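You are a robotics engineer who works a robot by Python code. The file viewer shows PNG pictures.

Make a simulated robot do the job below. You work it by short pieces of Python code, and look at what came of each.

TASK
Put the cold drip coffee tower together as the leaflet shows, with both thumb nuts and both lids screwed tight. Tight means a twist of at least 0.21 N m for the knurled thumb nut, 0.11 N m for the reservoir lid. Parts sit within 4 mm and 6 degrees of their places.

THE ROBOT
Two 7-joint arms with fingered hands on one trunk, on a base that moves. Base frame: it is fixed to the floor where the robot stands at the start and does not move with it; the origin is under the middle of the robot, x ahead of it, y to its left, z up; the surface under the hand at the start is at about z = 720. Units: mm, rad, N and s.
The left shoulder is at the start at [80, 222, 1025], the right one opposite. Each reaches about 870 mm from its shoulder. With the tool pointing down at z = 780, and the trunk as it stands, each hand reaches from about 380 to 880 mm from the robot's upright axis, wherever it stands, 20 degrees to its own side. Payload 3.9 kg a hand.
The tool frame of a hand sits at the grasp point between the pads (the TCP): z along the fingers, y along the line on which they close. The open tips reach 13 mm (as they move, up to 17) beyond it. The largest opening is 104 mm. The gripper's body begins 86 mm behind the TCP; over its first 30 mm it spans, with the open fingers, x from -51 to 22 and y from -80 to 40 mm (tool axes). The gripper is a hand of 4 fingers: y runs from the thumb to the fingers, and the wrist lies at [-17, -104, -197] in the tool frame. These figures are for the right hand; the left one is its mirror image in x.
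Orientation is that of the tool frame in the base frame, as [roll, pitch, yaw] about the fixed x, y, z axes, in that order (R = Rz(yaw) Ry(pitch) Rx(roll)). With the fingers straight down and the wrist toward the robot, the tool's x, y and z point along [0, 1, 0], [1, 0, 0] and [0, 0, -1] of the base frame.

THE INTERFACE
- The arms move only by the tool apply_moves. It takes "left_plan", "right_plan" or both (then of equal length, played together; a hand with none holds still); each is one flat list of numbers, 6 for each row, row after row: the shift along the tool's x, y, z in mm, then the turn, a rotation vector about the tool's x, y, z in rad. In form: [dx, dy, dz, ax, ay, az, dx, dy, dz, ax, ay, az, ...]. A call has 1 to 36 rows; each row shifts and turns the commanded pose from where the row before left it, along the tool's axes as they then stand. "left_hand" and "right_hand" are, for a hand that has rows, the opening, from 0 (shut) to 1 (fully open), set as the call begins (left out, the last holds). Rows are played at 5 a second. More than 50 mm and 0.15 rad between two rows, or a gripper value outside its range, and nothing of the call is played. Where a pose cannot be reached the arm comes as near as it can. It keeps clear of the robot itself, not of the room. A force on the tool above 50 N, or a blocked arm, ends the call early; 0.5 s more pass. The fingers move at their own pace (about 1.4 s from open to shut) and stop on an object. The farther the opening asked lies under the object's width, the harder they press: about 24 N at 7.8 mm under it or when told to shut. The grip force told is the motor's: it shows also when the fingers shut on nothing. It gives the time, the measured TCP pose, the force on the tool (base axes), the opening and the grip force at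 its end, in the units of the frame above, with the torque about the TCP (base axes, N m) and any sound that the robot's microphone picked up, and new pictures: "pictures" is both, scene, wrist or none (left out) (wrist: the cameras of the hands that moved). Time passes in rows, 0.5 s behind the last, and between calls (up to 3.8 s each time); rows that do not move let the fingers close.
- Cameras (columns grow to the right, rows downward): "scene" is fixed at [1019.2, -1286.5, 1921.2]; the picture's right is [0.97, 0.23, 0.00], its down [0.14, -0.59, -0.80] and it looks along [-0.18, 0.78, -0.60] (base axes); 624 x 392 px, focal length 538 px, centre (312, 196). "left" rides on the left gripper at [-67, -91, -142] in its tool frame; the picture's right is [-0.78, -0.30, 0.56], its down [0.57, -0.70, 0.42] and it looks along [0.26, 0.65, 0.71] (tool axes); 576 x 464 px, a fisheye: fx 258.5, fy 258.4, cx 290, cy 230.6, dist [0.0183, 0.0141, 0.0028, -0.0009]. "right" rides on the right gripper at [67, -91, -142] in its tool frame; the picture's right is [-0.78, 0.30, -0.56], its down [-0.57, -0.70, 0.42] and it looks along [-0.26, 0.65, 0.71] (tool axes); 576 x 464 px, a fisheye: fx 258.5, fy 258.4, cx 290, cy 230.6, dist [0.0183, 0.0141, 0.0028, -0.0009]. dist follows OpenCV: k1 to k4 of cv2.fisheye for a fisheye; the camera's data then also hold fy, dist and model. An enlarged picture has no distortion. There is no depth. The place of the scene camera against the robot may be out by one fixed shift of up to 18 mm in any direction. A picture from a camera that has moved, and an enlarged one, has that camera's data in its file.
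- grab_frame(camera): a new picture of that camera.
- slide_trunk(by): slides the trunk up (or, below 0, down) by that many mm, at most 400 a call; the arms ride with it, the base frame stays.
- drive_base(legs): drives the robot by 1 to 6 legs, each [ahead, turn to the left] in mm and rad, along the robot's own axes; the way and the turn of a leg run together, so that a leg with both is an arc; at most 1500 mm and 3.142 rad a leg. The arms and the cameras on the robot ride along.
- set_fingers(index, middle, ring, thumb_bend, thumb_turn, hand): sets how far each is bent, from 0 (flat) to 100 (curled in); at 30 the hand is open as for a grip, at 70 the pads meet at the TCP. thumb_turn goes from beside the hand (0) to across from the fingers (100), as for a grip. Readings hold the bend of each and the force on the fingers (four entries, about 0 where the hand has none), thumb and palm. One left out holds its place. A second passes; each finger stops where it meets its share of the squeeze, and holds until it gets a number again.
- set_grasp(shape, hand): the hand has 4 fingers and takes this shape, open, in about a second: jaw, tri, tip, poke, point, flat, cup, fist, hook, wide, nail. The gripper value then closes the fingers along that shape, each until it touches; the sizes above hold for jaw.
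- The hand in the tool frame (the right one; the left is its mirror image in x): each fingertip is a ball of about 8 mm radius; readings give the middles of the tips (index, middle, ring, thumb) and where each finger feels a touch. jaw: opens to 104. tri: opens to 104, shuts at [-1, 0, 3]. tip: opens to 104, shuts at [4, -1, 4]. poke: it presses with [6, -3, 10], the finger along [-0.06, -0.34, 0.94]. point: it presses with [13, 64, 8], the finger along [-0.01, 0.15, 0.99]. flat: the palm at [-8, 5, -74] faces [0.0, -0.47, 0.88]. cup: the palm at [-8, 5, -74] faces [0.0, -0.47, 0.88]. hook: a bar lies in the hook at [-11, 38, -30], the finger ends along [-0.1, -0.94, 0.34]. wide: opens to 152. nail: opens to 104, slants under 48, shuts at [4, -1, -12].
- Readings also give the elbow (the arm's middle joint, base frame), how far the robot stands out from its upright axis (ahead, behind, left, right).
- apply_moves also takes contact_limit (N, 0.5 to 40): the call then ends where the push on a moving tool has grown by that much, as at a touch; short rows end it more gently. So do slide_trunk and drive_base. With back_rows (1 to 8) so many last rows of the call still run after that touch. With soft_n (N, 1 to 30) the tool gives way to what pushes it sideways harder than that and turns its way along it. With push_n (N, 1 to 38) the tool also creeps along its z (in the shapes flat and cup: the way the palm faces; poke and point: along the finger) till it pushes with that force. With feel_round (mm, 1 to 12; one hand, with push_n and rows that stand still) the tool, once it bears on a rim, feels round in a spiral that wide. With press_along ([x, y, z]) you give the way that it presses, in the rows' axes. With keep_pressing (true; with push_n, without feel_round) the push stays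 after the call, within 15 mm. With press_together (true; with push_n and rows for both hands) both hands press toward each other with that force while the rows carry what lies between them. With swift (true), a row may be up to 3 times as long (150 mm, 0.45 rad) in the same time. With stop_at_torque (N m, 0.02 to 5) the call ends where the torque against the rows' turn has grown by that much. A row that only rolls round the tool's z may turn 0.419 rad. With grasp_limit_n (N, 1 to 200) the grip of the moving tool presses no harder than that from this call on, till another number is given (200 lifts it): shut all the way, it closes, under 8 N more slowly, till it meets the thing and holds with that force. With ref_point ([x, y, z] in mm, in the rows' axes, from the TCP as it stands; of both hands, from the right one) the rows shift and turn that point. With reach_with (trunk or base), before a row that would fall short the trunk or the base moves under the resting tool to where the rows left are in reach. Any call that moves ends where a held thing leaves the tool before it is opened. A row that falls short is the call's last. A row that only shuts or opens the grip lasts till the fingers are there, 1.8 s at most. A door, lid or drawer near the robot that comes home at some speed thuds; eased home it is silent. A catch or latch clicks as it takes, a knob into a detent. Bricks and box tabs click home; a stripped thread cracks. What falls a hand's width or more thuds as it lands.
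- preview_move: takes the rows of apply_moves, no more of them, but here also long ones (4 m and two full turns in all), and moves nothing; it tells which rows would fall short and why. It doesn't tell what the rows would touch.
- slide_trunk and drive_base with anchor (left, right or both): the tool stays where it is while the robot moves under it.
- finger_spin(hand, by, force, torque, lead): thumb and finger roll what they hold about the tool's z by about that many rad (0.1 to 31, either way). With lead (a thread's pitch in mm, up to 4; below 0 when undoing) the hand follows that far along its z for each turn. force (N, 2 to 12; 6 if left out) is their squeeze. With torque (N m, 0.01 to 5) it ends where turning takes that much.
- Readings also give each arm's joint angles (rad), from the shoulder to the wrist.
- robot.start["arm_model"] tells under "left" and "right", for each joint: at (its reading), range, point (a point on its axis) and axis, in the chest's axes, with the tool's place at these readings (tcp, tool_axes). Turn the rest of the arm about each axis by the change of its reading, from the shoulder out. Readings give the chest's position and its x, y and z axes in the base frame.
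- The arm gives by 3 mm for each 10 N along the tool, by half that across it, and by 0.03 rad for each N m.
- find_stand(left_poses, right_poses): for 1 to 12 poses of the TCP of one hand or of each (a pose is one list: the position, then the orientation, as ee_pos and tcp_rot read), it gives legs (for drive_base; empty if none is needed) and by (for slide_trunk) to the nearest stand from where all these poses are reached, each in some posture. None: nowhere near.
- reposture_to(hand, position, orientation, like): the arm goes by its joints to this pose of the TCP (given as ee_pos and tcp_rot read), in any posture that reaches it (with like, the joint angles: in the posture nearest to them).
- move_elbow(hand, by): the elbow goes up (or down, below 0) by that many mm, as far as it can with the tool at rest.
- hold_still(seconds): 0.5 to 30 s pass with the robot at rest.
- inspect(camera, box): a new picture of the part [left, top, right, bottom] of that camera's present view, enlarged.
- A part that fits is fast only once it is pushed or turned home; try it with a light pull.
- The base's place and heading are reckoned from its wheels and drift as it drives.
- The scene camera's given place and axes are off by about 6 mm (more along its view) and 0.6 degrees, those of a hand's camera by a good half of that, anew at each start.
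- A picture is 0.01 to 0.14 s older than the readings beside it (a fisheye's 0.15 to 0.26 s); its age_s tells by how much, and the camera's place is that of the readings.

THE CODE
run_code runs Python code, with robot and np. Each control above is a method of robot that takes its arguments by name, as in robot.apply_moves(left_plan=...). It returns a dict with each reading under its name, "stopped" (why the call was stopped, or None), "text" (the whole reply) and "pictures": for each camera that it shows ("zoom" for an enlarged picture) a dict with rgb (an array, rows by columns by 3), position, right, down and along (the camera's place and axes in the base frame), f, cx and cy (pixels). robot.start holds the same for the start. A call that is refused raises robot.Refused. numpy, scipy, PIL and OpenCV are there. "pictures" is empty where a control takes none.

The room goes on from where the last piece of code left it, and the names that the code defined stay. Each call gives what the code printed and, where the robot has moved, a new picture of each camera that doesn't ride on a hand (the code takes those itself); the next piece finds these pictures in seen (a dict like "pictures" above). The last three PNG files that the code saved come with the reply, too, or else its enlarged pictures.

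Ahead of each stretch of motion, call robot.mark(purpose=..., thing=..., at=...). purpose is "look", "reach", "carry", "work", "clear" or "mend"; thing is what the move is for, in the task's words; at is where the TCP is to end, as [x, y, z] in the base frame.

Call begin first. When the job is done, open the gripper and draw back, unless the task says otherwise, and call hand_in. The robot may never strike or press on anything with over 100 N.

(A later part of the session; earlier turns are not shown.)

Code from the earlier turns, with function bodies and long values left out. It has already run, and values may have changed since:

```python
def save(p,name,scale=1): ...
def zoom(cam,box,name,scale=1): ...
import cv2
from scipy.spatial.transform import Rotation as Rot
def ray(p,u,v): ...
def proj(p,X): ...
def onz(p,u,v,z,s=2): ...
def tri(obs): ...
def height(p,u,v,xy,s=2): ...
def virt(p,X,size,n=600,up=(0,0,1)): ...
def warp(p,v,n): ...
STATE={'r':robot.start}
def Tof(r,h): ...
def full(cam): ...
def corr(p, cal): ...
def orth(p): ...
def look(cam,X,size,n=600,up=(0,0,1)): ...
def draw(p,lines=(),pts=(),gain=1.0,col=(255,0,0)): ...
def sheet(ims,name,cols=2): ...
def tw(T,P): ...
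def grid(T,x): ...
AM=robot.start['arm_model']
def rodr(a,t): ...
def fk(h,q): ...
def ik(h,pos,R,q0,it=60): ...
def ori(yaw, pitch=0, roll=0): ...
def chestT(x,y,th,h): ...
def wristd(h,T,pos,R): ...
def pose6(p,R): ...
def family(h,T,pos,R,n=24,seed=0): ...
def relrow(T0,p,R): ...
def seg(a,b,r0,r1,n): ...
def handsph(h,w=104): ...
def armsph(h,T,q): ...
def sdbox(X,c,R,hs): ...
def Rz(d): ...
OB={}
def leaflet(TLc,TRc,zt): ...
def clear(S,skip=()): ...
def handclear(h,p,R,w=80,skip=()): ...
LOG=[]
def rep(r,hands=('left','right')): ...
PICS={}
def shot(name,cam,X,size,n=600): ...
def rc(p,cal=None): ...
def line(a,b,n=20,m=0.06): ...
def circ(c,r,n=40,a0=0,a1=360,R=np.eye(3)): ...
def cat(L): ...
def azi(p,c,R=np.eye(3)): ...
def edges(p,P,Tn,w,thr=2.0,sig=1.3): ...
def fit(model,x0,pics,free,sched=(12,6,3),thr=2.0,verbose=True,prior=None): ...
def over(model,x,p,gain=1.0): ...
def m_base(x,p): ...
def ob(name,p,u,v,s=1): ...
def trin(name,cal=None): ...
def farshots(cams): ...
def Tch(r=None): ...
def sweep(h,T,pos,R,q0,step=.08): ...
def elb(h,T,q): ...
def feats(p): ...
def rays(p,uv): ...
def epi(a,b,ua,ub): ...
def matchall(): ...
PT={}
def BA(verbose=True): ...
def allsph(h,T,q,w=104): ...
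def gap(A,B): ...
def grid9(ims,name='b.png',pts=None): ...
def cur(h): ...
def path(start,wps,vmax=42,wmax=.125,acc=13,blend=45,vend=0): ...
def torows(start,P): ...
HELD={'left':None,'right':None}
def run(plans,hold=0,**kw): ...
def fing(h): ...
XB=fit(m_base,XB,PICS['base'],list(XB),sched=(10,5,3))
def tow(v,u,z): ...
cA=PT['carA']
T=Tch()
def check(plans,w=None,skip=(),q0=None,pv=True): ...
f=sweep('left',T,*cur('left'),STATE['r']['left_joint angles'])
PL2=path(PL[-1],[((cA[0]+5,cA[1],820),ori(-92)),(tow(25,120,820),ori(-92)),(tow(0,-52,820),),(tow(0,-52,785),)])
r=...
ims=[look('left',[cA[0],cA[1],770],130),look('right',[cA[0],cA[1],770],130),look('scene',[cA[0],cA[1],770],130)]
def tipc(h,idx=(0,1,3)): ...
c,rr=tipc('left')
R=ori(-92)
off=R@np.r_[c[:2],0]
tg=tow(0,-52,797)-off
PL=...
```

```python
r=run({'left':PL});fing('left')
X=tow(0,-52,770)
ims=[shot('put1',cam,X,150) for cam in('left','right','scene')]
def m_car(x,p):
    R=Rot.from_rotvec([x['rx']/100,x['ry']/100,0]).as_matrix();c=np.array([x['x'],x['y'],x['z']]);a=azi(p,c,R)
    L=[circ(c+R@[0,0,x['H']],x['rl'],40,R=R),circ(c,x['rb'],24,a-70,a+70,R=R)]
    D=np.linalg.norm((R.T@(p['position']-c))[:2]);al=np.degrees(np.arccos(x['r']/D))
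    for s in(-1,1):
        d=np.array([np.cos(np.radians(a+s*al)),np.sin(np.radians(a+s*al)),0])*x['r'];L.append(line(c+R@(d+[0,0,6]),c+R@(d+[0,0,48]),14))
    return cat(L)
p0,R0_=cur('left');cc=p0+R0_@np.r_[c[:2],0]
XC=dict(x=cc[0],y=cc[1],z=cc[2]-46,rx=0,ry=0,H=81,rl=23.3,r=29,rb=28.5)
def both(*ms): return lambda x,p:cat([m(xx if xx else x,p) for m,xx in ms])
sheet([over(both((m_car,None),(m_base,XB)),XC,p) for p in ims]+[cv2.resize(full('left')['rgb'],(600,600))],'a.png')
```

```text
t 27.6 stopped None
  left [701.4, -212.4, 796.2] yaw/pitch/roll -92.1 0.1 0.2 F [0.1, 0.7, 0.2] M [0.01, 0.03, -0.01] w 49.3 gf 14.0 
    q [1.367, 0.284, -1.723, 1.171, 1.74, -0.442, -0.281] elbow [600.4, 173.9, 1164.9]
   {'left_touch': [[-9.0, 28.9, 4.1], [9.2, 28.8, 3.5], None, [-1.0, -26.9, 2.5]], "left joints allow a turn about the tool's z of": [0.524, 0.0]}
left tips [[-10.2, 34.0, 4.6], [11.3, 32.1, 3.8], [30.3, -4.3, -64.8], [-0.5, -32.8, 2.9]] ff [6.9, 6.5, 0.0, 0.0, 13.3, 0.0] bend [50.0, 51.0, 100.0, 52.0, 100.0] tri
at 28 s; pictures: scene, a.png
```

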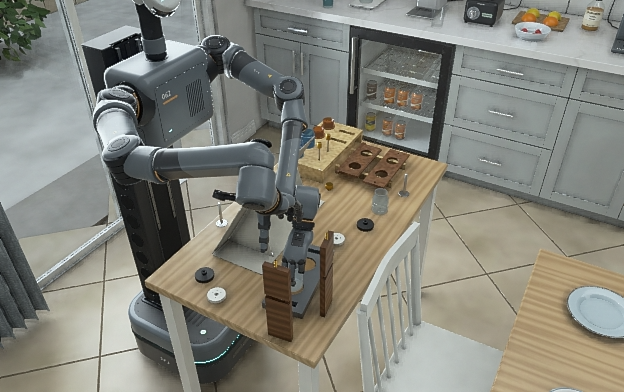

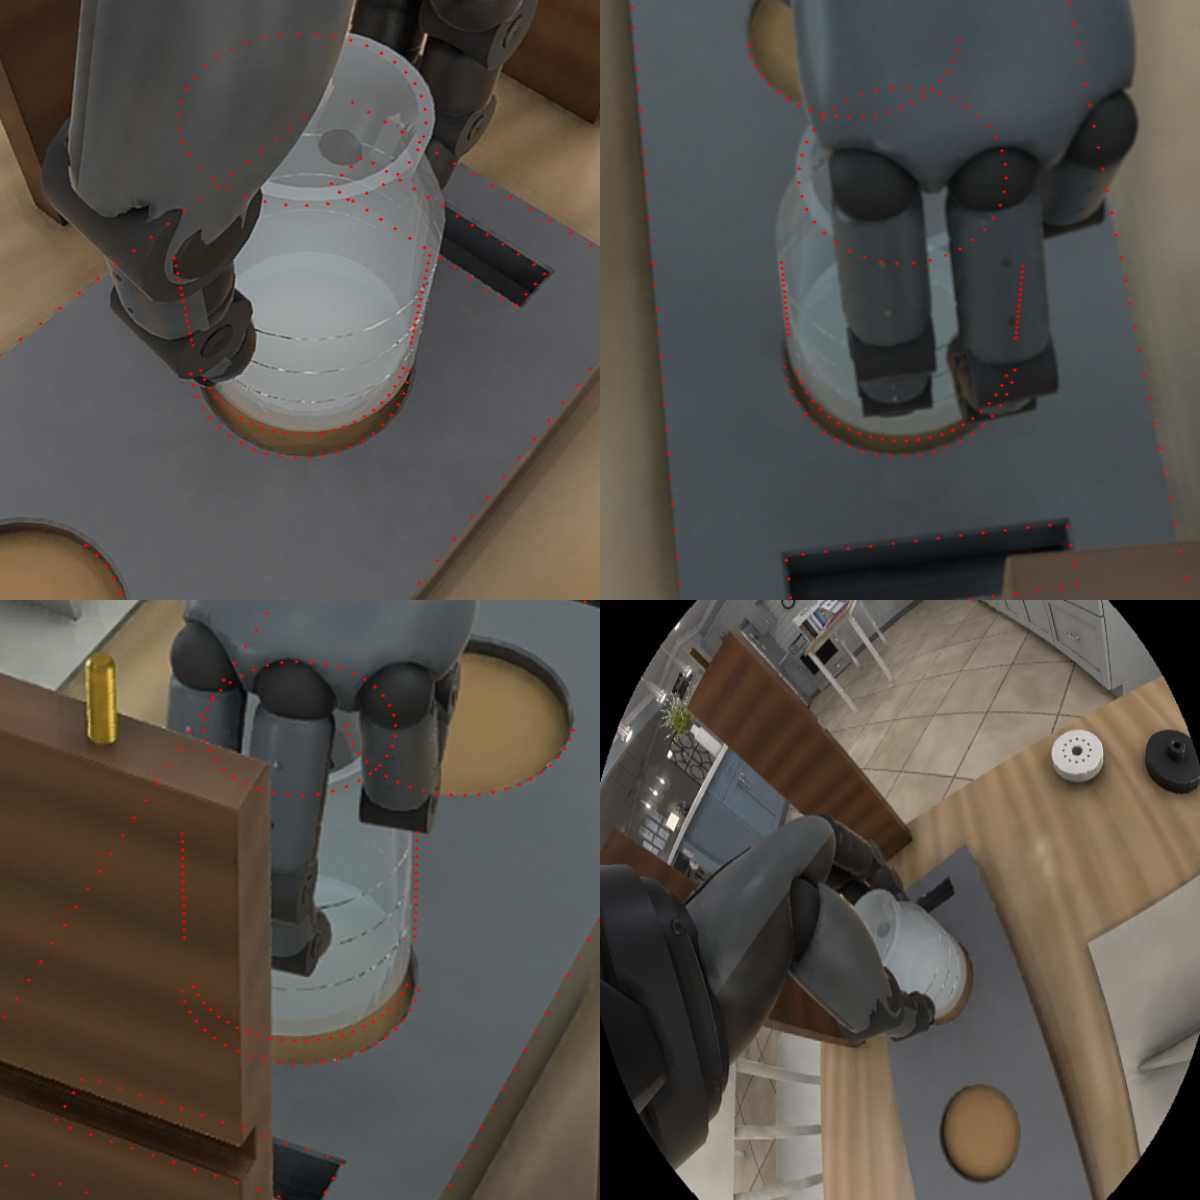

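```python
XC=fit(m_car,XC,ims,['x','y','z','rx','ry'],sched=(8,5,3),thr=1.5,prior=dict(rx=.5,ry=.5,z=.5))
print('recess',tow(0,-52,742.6))
for p in ims: fit(m_base,XB,[p],['x','y'],sched=(6,3))
sheet([over(m_car,XC,p) for p in ims],'a.png',3)
```

```text
{'x': 700.3, 'y': -213.88, 'z': 752.18, 'rx': -0.65, 'ry': -0.41} n [60, 32, 41] med 0.92
recess [ 701.18 -211.88  742.6 ]
{'x': 707.48, 'y': -161.49} n [67] med 0.82
{'x': 708.1, 'y': -159.3} n [85] med 0.53
{'x': 707.59, 'y': -160.92} n [57] med 0.71
at 28 s; pictures: a.png
```

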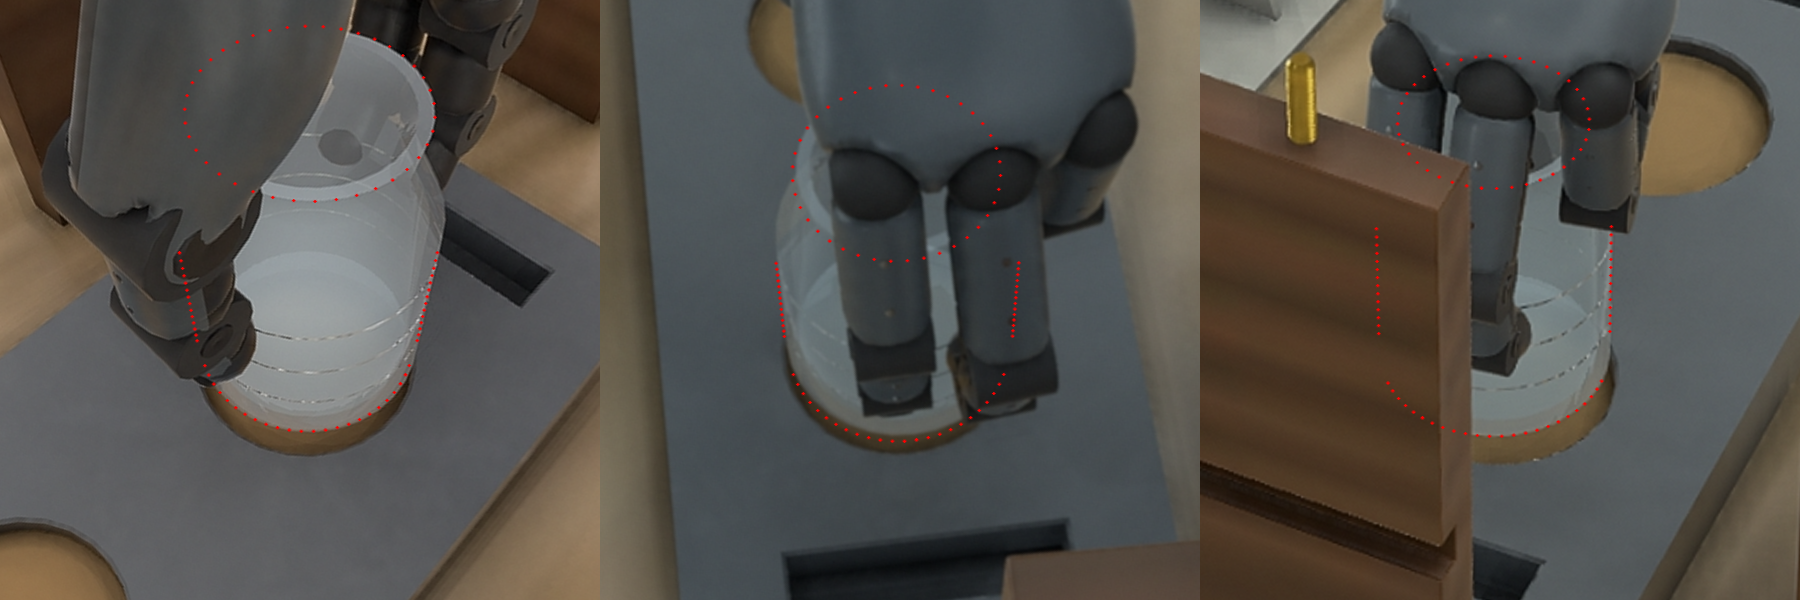

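```python
p0,R0_=cur('left')
tg=p0+[0.5,1.3,0]
PL=[(np.r_[tg[:2],z],R0_) for z in(792,788.5,786,784,782.5,781)]
r=run({'left':PL},contact_limit=4);fing('left')
ims=[look(cam,tow(0,-52,760),110) for cam in('left','right','scene')];grid9(ims)
```

```text
t 29.0 stopped None
  left [702.2, -210.3, 783.2] yaw/pitch/roll -92.1 0.1 0.2 F [-1.4, 0.7, 1.4] M [0.04, 0.01, -0.01] w 49.3 gf 14.1 
    q [1.33, 0.251, -1.717, 1.11, 1.763, -0.436, -0.339] elbow [594.3, 172.3, 1154.8]
   {'left_touch': [[-8.3, 28.7, 3.6], [9.0, 28.2, 4.2], None, [-0.5, -26.8, 2.5]], "left joints allow a turn about the tool's z of": [0.349, 0.0]}
left tips [[-10.2, 34.0, 4.6], [11.3, 32.1, 3.8], [30.3, -4.3, -64.8], [-0.5, -32.8, 2.9]] ff [6.9, 6.6, 0.0, 0.0, 13.5, 0.0] bend [50.0, 51.0, 100.0, 52.0, 100.0] tri
at 29 s; pictures: scene, b.png
```

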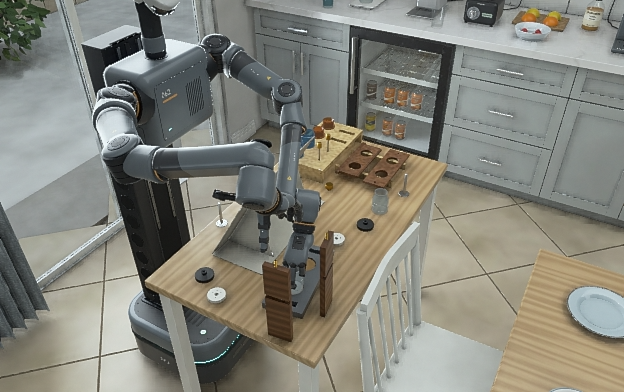

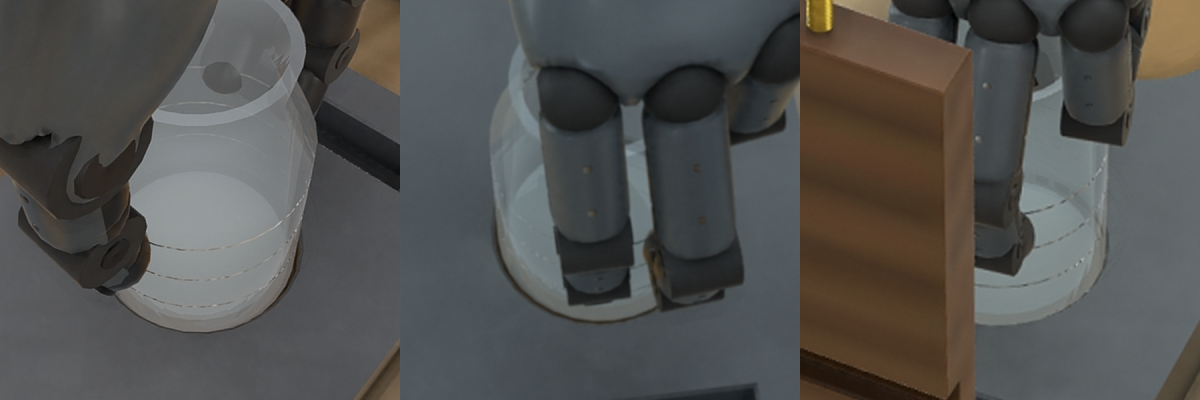

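```python
HELD['left']=None;del OB['carA']
OB['carR']=(tow(0,-52,779),Rz(XB['yaw']),(27,27,41))
OB['filt1']=(np.r_[PT['filt1'][:2],767],np.eye(3),(6,6,46))
cB=PT['carB'];p0,R0_=cur('left')
PL=[(p0,R0_)]*2+path((p0,R0_),[(np.r_[p0[:2],862],None,22),(tow(45,130,862),ori(-88)),((cB[0],cB[1],850),ori(-68),30),((cB[0],cB[1],767.5),)])
check({'left':PL},w={'left':80},skip=('carB',),pv=False)
```

```text
rows 21 {('left', 'hand'): (5, 'carR', 29, 'row 1'), ('left', 'arm'): (52, 'sheet', 11, 'row 1')} between arms 159
   left end q [ 0.98  0.96 -1.35  0.95  2.26 -0.71 -1.16] elbow [ 585.  391. 1150.] limit margin 0.60
at 29 s; pictures: none, as the robot has not moved
```

```python
robot.mark(purpose='reach',thing='carafe',at=[float(cB[0]),float(cB[1]),767.5])
r=run({'left':PL},left_hand=0.8)
def grip(h,n=14,rows=3,**kw):
    r=run({h:[cur(h)]*rows},**{h+'_hand':0.0},grasp_limit_n=n,**kw);fing(h);return r
ims=[look(cam,np.r_[cB[:2],775],130) for cam in('left','right')]+[look('right',tow(0,-52,775),130)];grid9(ims,pts=tw(Tof(r,'left'),r['left_fingertips']).tolist())
```

```text
t 34.7 stopped None
  left [902.0, 232.8, 766.5] yaw/pitch/roll -67.8 -0.1 -0.2 F [1.0, -0.4, 0.2] M [0.0, 0.01, 0.0] w 84.4 gf 0.1 
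    q [0.974, 0.96, -1.349, 0.955, 2.248, -0.712, -1.145] elbow [584.9, 393.3, 1147.9]
   {"left joints allow a turn about the tool's z of": [0.175, -0.349]}
at 35 s; pictures: scene, b.png
```

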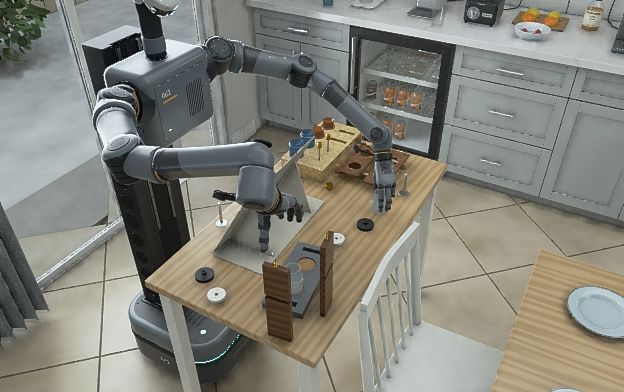

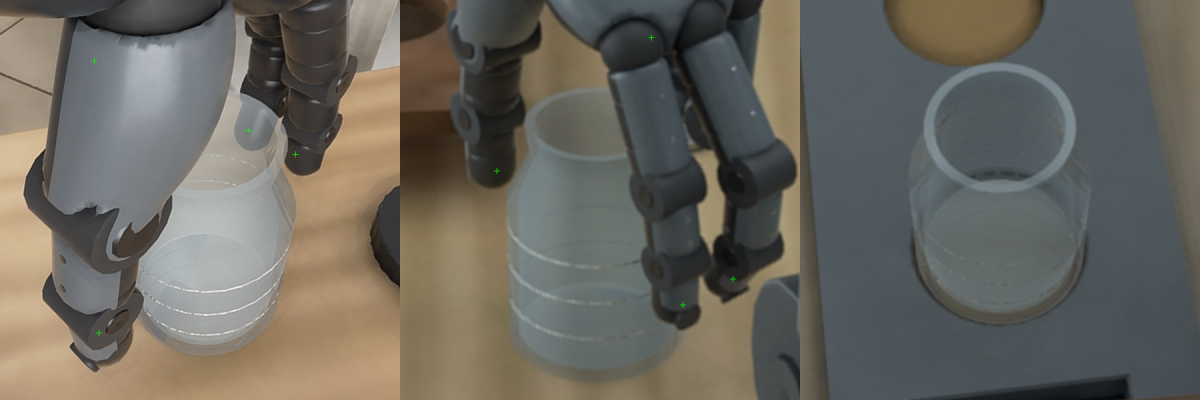

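```python
r=grip('left',14,4)
c,rr=tipc('left');print(c,rr);del OB['carB']
zg=cur('left')[0][2]
R=ori(-92);off=R@np.r_[c[:2],0]
HELD['left']=[[0,0,z,29] for z in(-10,17)]
tg=tow(0,52,796)-off+[0,0.6,0]
robot.mark(purpose='carry',thing='carafe',at=[float(tg[0]),float(tg[1]),783])
PL=path(cur('left'),[((cB[0],cB[1],800),None,15),((cB[0]-25,cB[1]-25,825),ori(-76)),(tow(50,170,825),R),(np.r_[tg[:2],825],None,25),(tg,)])
check({'left':PL},pv=False)
r=run({'left':PL});fing('left')
X=tow(0,52,770)
ims=[shot('put2',cam,X,150) for cam in('left','right','scene')]
p0,R0_=cur('left');c,rr=tipc('left');cc=p0+R0_@np.r_[c[:2],0];print(cc)
XC.update(x=cc[0],y=cc[1],z=cc[2]-44.5,rx=0,ry=0)
XC=fit(m_car,XC,ims,['x','y','z','rx','ry'],sched=(8,5,3),thr=1.5,prior=dict(rx=.5,ry=.5,z=.5))
print('recess',tow(0,52,742.6))
for p in ims: fit(m_base,XB,[p],['x','y'],sched=(6,3))
sheet([over(both((m_car,None),(m_base,XB)),XC,p) for p in ims],'a.png',3)
```

```text
t 37.2 stopped None
  left [901.9, 233.2, 766.6] yaw/pitch/roll -67.7 -0.1 -0.2 F [0.3, -0.1, 0.2] M [0.02, 0.0, -0.02] w 48.8 gf 14.0 
    q [0.974, 0.962, -1.349, 0.958, 2.248, -0.71, -1.143] elbow [584.9, 393.3, 1147.9]
   {'left_mean force': [-0.05, -0.09, 0.12], 'left_touch': [[-9.4, 27.2, 4.2], [8.7, 25.7, 4.2], None, [0.8, -28.3, 2.7]], 'right_mean force': [-0.08, 0.04, -0.2], "left joints allow a turn about the tool's z of": [0.175, -0.349]}
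left tips [[-10.0, 33.2, 4.0], [11.2, 30.9, 3.2], [30.1, -6.7, -58.4], [1.4, -33.8, 2.8]] ff [6.4, 5.9, 0.1, 0.1, 12.0, 0.1] bend [51.0, 52.0, 97.0, 51.0, 100.0] tri
[-2.88 -0.06  3.33] 34.011828771923874
rows 15 {('left', 'hand'): (24, 'carR', 38, 'row 15'), ('left', 'arm'): (65, 'sheet', 12, 'row 15'), ('left', 'held'): (8, 'base', 1, 'row 15')} between arms 257
   left end q [ 1.37  0.6  -1.81  1.48  1.75 -0.35 -0.32] elbow [ 623.  261. 1194.] limit margin 0.62
t 40.7 stopped None
  left [715.2, -108.5, 794.9] yaw/pitch/roll -92.6 0.0 0.1 F [-1.1, 1.0, -1.1] M [0.0, -0.01, -0.01] w 47.7 gf 13.8 
    q [1.374, 0.592, -1.82, 1.484, 1.745, -0.337, -0.323] elbow [624.2, 259.2, 1193.1]
   {'left_touch': [[-9.3, 27.0, 3.8], [9.3, 26.0, 4.3], None, [-1.6, -27.5, 3.1]], "left joints allow a turn about the tool's z of": [0.0, 0.0]}
left tips [[-10.2, 32.6, 3.9], [11.2, 30.9, 3.2], [29.8, -4.7, -64.4], [0.0, -34.0, 3.1]] ff [7.5, 5.9, 0.0, 0.1, 13.6, 0.1] bend [51.0, 53.0, 100.0, 52.0, 100.0] tri
[ 713.17 -108.18  794.9 ]
{'x': 712.72, 'y': -108.21, 'z': 749.85, 'rx': -0.09, 'ry': 0.9} n [63, 37, 61] med 0.65
recess [ 715.19 -108.83  742.6 ]
{'x': 707.72, 'y': -160.21} n [86] med 0.97
{'x': 708.28, 'y': -159.15} n [81] med 0.34
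{'x': 707.66, 'y': -160.68} n [59] med 0.57
at 41 s; pictures: scene, a.png
```

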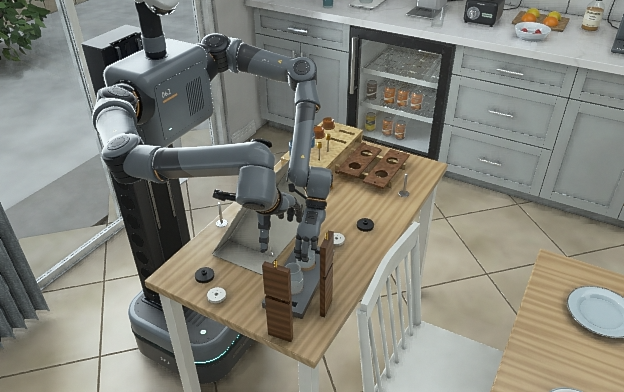

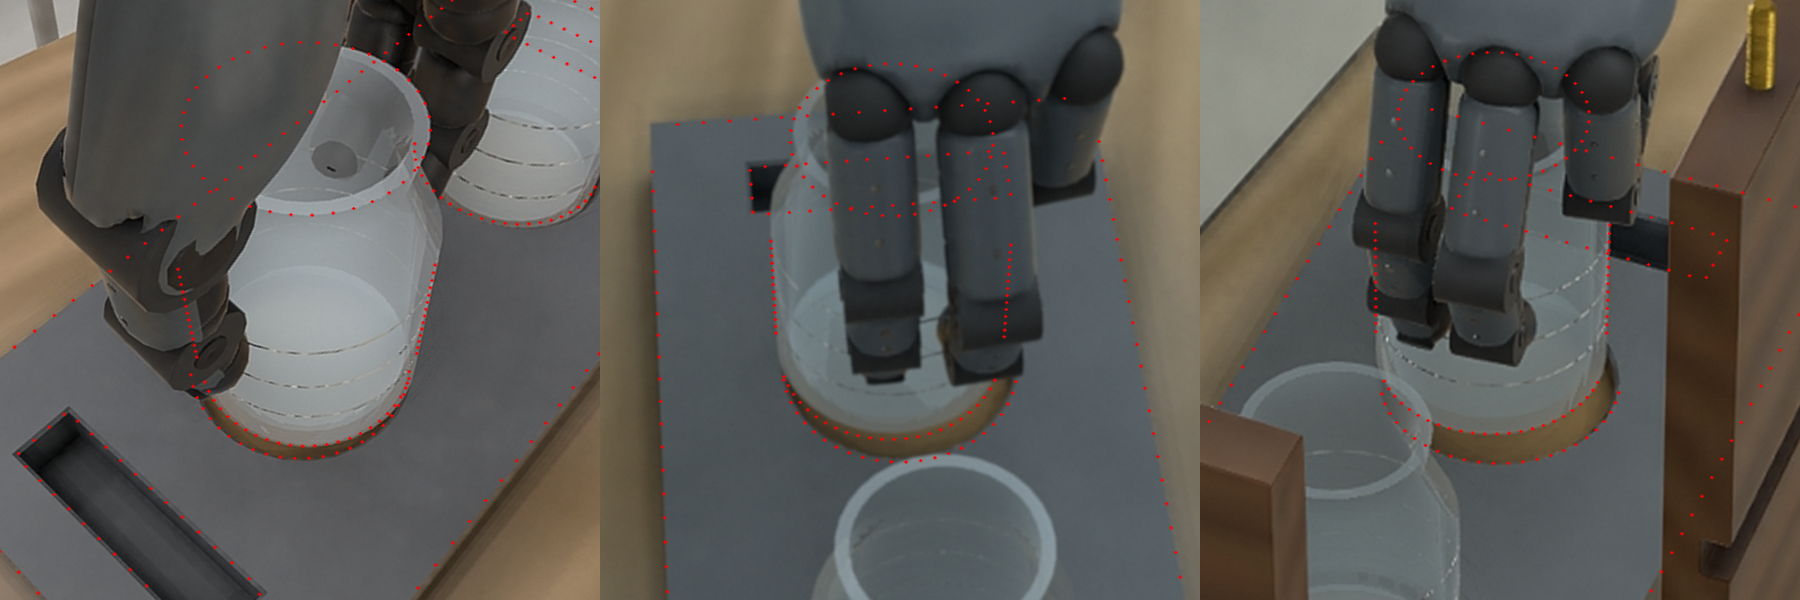

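```python
p0,R0_=cur('left')
tg=p0+[2.2,-0.2,0]
PL=[(np.r_[tg[:2],z],R0_) for z in(792.5,789,786,783.5,781.5,780)]
r=run({'left':PL},contact_limit=4);fing('left')
ims=[look(cam,tow(0,52,760),110) for cam in('left','right','scene')];grid9(ims)
```

```text
t 42.3 stopped None
  left [717.4, -107.8, 783.3] yaw/pitch/roll -92.5 0.0 0.2 F [-1.2, -0.1, 1.7] M [0.04, 0.0, 0.02] w 48.1 gf 13.5 
    q [1.337, 0.565, -1.799, 1.433, 1.756, -0.349, -0.367] elbow [620.7, 257.2, 1184.9]
   {'left_touch': [[-8.5, 27.1, 3.4], [8.2, 26.1, 4.2], None, [1.0, -28.0, 3.8]], "left joints allow a turn about the tool's z of": [0.873, 0.0]}
left tips [[-10.2, 32.6, 3.9], [11.2, 30.9, 3.2], [29.8, -4.7, -64.4], [0.0, -34.0, 3.1]] ff [6.9, 6.1, 0.0, 0.0, 13.1, 0.1] bend [51.0, 53.0, 100.0, 51.0, 100.0] tri
at 42 s; pictures: scene, b.png
```

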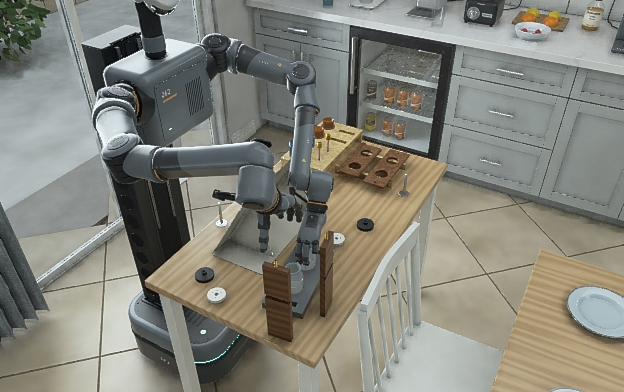

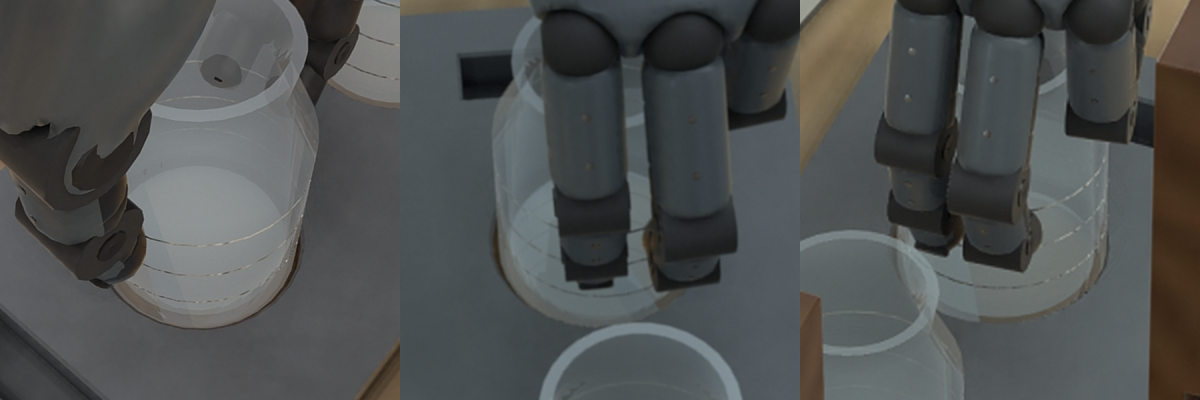

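```python
a=look('left',tow(0,114,740),90);b=look('right',[707,-379.5,985],95)
def m_post(x,p,zr=(5,260),groove=True,top=True):
    # x,y,z: middle of the top face; local a along the width, b through the thickness (groove on side g), z up
    R=Rot.from_rotvec([x['rx']/100,x['ry']/100,0]).as_matrix()@Rz(x['yaw']);c=np.array([x['x'],x['y'],x['z']]);f=lambda a,b,z:c+R@np.array([a,b,z])
    w,t=x['w']/2,x['t']/2;cl=R.T@(p['P0']-c);L=[];sa,sb=np.sign(cl[0]),np.sign(cl[1])
    if top:
        if cl[2]>0: L+=[line(f(-w,-sb*t,0),f(w,-sb*t,0),14),line(f(-sa*w,-t,0),f(-sa*w,t,0),5)]
        L+=[line(f(-w,sb*t,0),f(w,sb*t,0),14),line(f(sa*w,-t,0),f(sa*w,t,0),5)]
    for (i,j) in [(sa,-sb),(-sa,sb),(sa,sb)]: L.append(line(f(i*w,j*t,-zr[0]),f(i*w,j*t,-zr[1]),40,0))
    return cat(L)
P1=dict(x=707,y=-379.5,z=985.4,yaw=-9.77,w=69.5,t=15,rx=0,ry=0)
ps=PICS['post1top']+[b,look('scene',[707,-379.5,800],170)]
P1=fit(m_post,P1,ps,['x','y','z','yaw','w','t'],sched=(8,4,3),thr=1.2)
P2=dict(x=807.9,y=-252.5,z=985.6,yaw=83.5,w=69.5,t=15,rx=0,ry=0)
P2=fit(m_post,P2,PICS['post2top'],['x','y','z','yaw','w','t'],sched=(8,4,3),thr=1.2)
sheet([draw(a,gain=1.8),over(m_post,P1,b,1.3),over(m_post,P1,ps[-1]),look('right',[707,-379.5,877],95)],'a.png')
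```

```text
{'x': 707.07, 'y': -379.32, 'z': 985.17, 'yaw': -9.78, 'w': 69.74, 't': 15.21} n [65, 69, 62, 125, 108, 95] med 0.75
{'x': 808.04, 'y': -252.63, 'z': 985.58, 'yaw': 83.42, 'w': 69.35, 't': 15.41} n [57, 67, 82, 49, 60] med 0.54
at 42 s; pictures: a.png
```

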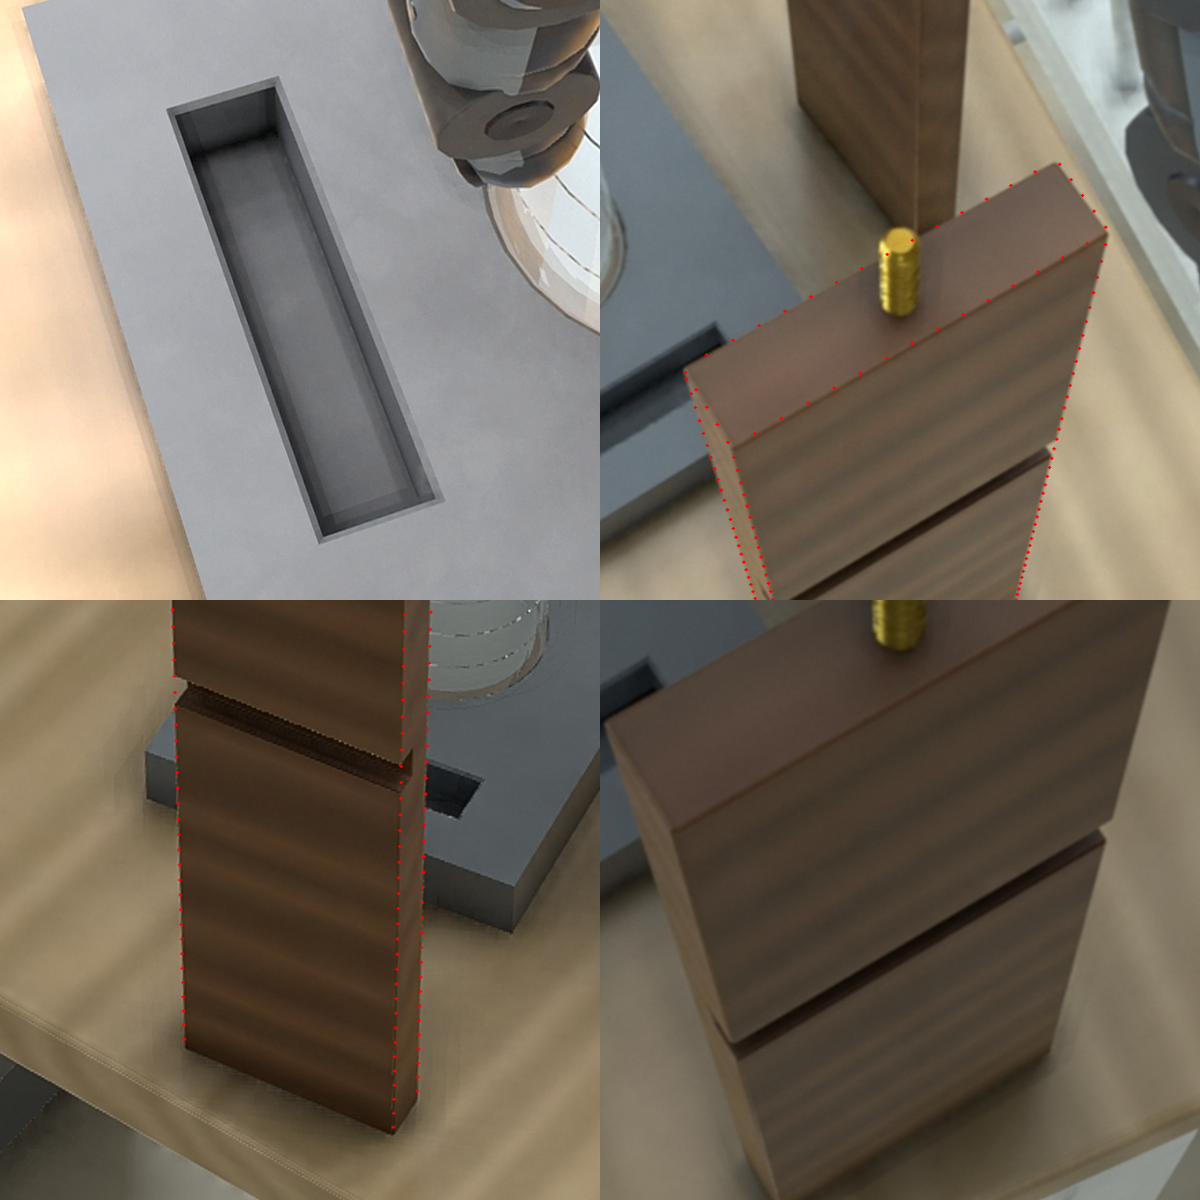

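```python
def totow(X): 
    d=Rz(XB['yaw']).T@(np.array(X)-[XB['x'],XB['y'],0]);return d
for q in[(167,109),(279,76),(445,502),(319,544)]: print('outer',totow(onz(a,*q,742.6,1)))
for q in[(175,116),(275,86),(435,497),(324,536)]: print('inner',totow(onz(a,*q,741.6,1)))
print('floor',height(a,272,134,onz(a,275,86,741.6,1),1))
p=rc(ps[-1]);R=Rz(P1['yaw']);cF=np.array([P1['x'],P1['y'],0])+R@[34.9,-7.6,0]
for v in(167,191,535): print(height(p,401,v,cF,1))
o,d=ray(p,412,150);n=R[:,0];X=o+d*((cF-o)@n)/(d@n);print('groove back',R.T@(X-cF))
```

```text
outer [ 36.52 123.54 742.6 ]
outer [ 36.56 104.93 742.6 ]
outer [-36.52 105.13 742.6 ]
outer [-36.41 123.64 742.6 ]
inner [ 35.49 122.62 741.6 ]
inner [ 35.61 105.94 741.6 ]
inner [-35.2 106.  741.6]
inner [-35.37 122.53 741.6 ]
floor [758.06 -59.49 726.46]
[ 740.17 -392.74  881.64]
[ 740.31 -392.7   871.98]
[ 742.46 -392.06  721.34]
groove back [ -0.     6.37 882.25]
at 42 s; pictures: none, as the robot has not moved
```

```python
HELD['left']=None
OB['carL']=(tow(0,52,779),Rz(XB['yaw']),(27,27,41))
OB['post1']=((P1['x'],P1['y'],863),Rz(P1['yaw']),(35,8,143));OB['post2']=((P2['x'],P2['y'],863),Rz(P2['yaw']),(35,8,143))
p0,R0_=cur('left')
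PL=[(p0,R0_)]*2+path((p0,R0_),[(np.r_[p0[:2],865],None,22),(tow(45,220,900),ori(-88)),((815,300,930),ori(-50))])
Rg=ori(P1['yaw']+90);g1=np.array([P1['x'],P1['y'],P1['z']-19])+Rg@[6,0.5,0]
PR=path(cur('right'),[(g1+[0,0,60],Rg,30),(g1,)],vmax=22)
PR=[cur('right')]*(len(PL)-len(PR)-2)+PR
check({'left':PL,'right':PR},w={'left':80,'right':55},skip=('post1',),pv=False)
```

```text
rows 18 {('left', 'hand'): (6, 'carL', 46, 'row 1'), ('left', 'arm'): (56, 'sheet', 12, 'row 1'), ('right', 'hand'): (64, 'post2', 22, 'row 15'), ('right', 'arm'): (225, 'post2', 15, 'row 16')} between arms 254
   left end q [ 1.39  1.71 -1.81  1.92  1.92 -0.42 -0.34] elbow [ 483.  513. 1306.] limit margin 0.58
   right end q [ 1.12  1.01 -0.98  1.07  2.07 -1.49 -1.46] elbow [ 362. -391. 1203.] limit margin 0.30
at 42 s; pictures: none, as the robot has not moved
```

```python
robot.mark(purpose='reach',thing='post',at=[float(x) for x in g1])
r=run({'left':PL,'right':PR},left_hand=0.8,right_hand=0.5);fing('right');print(g1)
X=np.array([P1['x'],P1['y'],970]);tp=tw(Tof(r,'right'),r['right_fingertips'])
print('tips in post frame',(tp-[P1['x'],P1['y'],P1['z']])@Rz(P1['yaw']))
ims=[look(cam,X,130) for cam in('left','right','scene')];grid9(ims,pts=tp.tolist())
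save(full('left'),'a.png',1.5)
```

```text
t 47.3 stopped None
  left [814.1, 300.1, 926.8] yaw/pitch/roll -49.8 -0.0 -0.2 F [-0.1, 1.1, 0.2] M [0.02, 0.04, 0.03] w 85.2 gf 0.1 
    q [1.381, 1.719, -1.792, 1.929, 1.92, -0.429, -0.34] elbow [482.7, 514.1, 1299.6]
  right [701.6, -379.9, 964.8] yaw/pitch/roll 80.1 -0.0 0.1 F [0.0, 0.2, -0.1] M [0.0, 0.06, 0.03] w 51.7 gf 0.0 
    q [1.114, 1.011, -0.956, 1.07, 2.058, -1.506, -1.456] elbow [360.5, -390.7, 1193.9]
   {"left joints allow a turn about the tool's z of": [2.967, 0.0], "right joints allow a turn about the tool's z of": [4.189, -0.524]}
right tips [[10.7, 33.4, 3.9], [-11.5, 33.5, 4.2], [-32.1, 35.0, 0.0], [0.0, -34.7, 3.8]] ff [0.0, 0.1, 0.1, 0.0, 0.0, 0.1] bend [50.0, 50.0, 50.0, 50.0, 100.0] jaw
[ 701.24 -377.81  966.17]
tips in post frame [[-15.93  31.92 -24.27]
 [  6.26  31.98 -24.61]
 [ 26.88  33.44 -20.45]
 [ -5.37 -36.2  -24.15]]
Traceback (most recent call last):
  File "code48", line 6, in <module>
    ims=[look(cam,X,130) for cam in('left','right','scene')];grid9(ims,pts=tp.tolist())
         ~~~~^^^^^^^^^^^
  File "code10", line 40, in look
    z=dict(robot.inspect(camera=cam,box=b)['pictures']['zoom']);Az=orth(z)
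           ~~~~~~~~~~~~~^^^^^^^^^^^^^^^^^^
Refused: -16 is not a number from 0 to 464
at 47 s; pictures: scene
```

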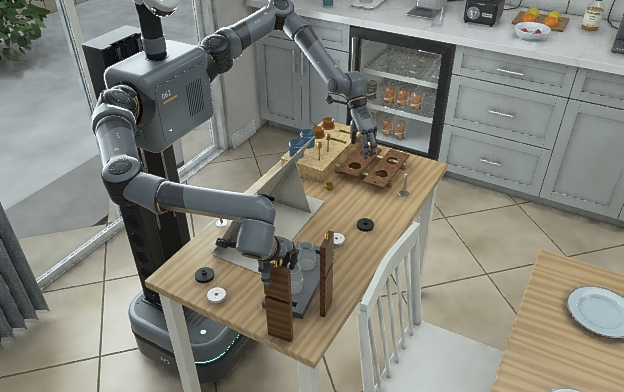

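```python
for L in LOG[2:]: print(L['t'],L['right_ee_pos'],L['right_tcp_rot'],L['chest position'],L['right_joint angles'])
_look=look
def look(cam,X,size,n=600,up=(0,0,1)):
    try: return _look(cam,X,size,n,up)
    except robot.Refused:
        v=virt(full(cam),X,size,n,up);v.update(rgb=np.zeros((n,n,3),np.uint8),A0=orth(full(cam)),P0=v['position'],right0=v['right'],down0=v['down'],along0=v['along'],cam=cam,t=STATE['r']['t']);return v
ims=[look(cam,X,130) for cam in('right','scene')]
for p in ims: fit(m_post,P1,[p],['x','y'],sched=(8,4))
sheet([draw(dict(rc(p),rgb=over(m_post,P1,p,1.3)),pts=tp.tolist()) for p in ims],'b.png')
save(full('left'),'a.png',1.5)
```

```text
14.0 [711.4, -379.6, 1100.3] [3.141, 0.0, 2.986] [185.3, 87.2, 1221.0] [1.337, 1.031, -0.923, 0.995, 2.1, -1.714, -1.354]
18.0 [711.4, -379.4, 1100.4] [3.141, -0.002, 2.986] [185.3, 87.4, 1221.0] [1.337, 1.031, -0.923, 0.995, 2.1, -1.714, -1.353]
20.4 [711.4, -379.5, 1100.5] [3.141, -0.002, 2.986] [185.4, 87.4, 1221.3] [1.339, 1.031, -0.929, 0.995, 2.103, -1.712, -1.354]
21.8 [711.6, -379.5, 1100.4] [3.141, -0.002, 2.986] [185.8, 87.2, 1219.3] [1.342, 1.033, -0.927, 0.993, 2.103, -1.716, -1.353]
23.5 [711.4, -379.5, 1100.2] [3.141, -0.002, 2.986] [185.7, 87.1, 1219.3] [1.342, 1.031, -0.927, 0.993, 2.103, -1.716, -1.353]
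27.6 [711.5, -379.9, 1100.1] [3.141, -0.002, 2.986] [185.7, 86.7, 1219.3] [1.342, 1.031, -0.927, 0.993, 2.103, -1.716, -1.353]
29.0 [711.4, -379.8, 1100.2] [3.141, -0.002, 2.986] [186.0, 87.1, 1223.4] [1.333, 1.031, -0.929, 0.997, 2.101, -1.709, -1.356]
34.7 [711.6, -379.8, 1100.0] [3.141, -0.002, 2.986] [186.7, 86.6, 1222.4] [1.337, 1.031, -0.929, 0.995, 2.101, -1.71, -1.354]
37.2 [711.5, -379.5, 1100.2] [3.141, -0.002, 2.986] [186.5, 86.9, 1222.4] [1.337, 1.031, -0.929, 0.995, 2.101, -1.71, -1.354]
40.7 [711.6, -379.6, 1100.0] [3.141, -0.002, 2.986] [186.3, 87.1, 1225.3] [1.333, 1.031, -0.929, 0.997, 2.101, -1.707, -1.358]
42.3 [711.4, -379.6, 1100.4] [3.141, 0.0, 2.986] [185.7, 88.1, 1225.4] [1.333, 1.031, -0.929, 0.997, 2.101, -1.707, -1.358]
47.3 [701.6, -379.9, 964.8] [-3.141, -0.002, 2.969] [186.7, 88.1, 1222.5] [1.114, 1.011, -0.956, 1.07, 2.058, -1.506, -1.456]
{'x': 706.68, 'y': -379.62} n [77] med 0.36
{'x': 706.63, 'y': -378.86} n [64] med 0.43
at 47 s; pictures: b.png, a.png
```

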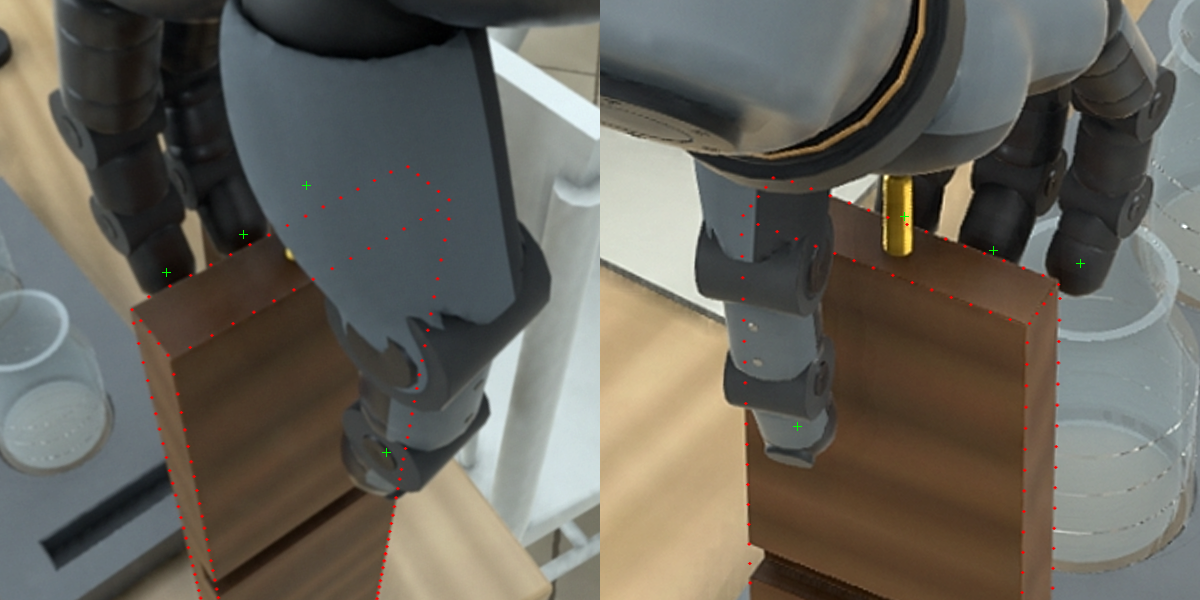

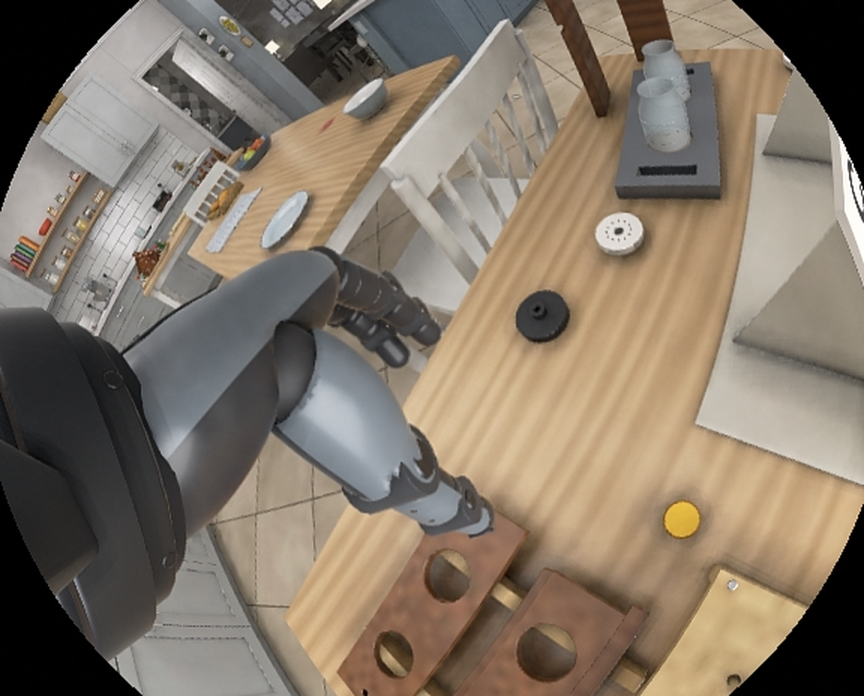

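```python
p0,R0_=cur('right')
tg=p0+R0_@[0,1.9,0]
r=run({'right':[(tg,R0_)]*6},right_hand=0.0,grasp_limit_n=24);fing('right')
ims=[look('right',X,130),look('scene',[707,-379,900],200),look('scene',[707,-379,770],150),look('left',[707,-379,800],200)]
XP=fit(m_post,P1,ims,['x','y','yaw','rx','ry'],sched=(8,4,3),thr=1.2)
sheet([over(m_post,XP,p,1.3) for p in ims],'b.png')
```

```text
t 49.0 stopped None
  right [702.3, -376.6, 965.2] yaw/pitch/roll 80.1 -0.0 0.1 F [-0.3, -0.3, 0.6] M [0.03, 0.0, 0.05] w 12.8 gf 0.0 
    q [1.115, 1.009, -0.956, 1.075, 2.058, -1.503, -1.449] elbow [363.0, -390.5, 1199.4]
   {'left_mean force': [0.09, 0.02, 0.14], 'right_mean force': [0.08, -0.17, -0.03], 'right_touch': [[8.2, 5.2, 3.6], None, [-30.4, 5.9, 1.2], [0.0, -11.1, 3.0]], "right joints allow a turn about the tool's z of": [4.189, -0.524]}
right tips [[7.3, 11.5, 3.7], [-11.4, 13.9, 3.3], [-30.6, 11.7, 1.2], [-0.6, -17.9, 2.5]] ff [0.8, 0.0, 1.2, 0.0, 1.9, 0.0] bend [66.0, 65.0, 67.0, 64.0, 100.0] jaw
{'x': 706.43, 'y': -379.83, 'yaw': -9.63, 'rx': 0.09, 'ry': -0.38} n [79, 132, 75, 73] med 0.45
at 49 s; pictures: scene, b.png
```

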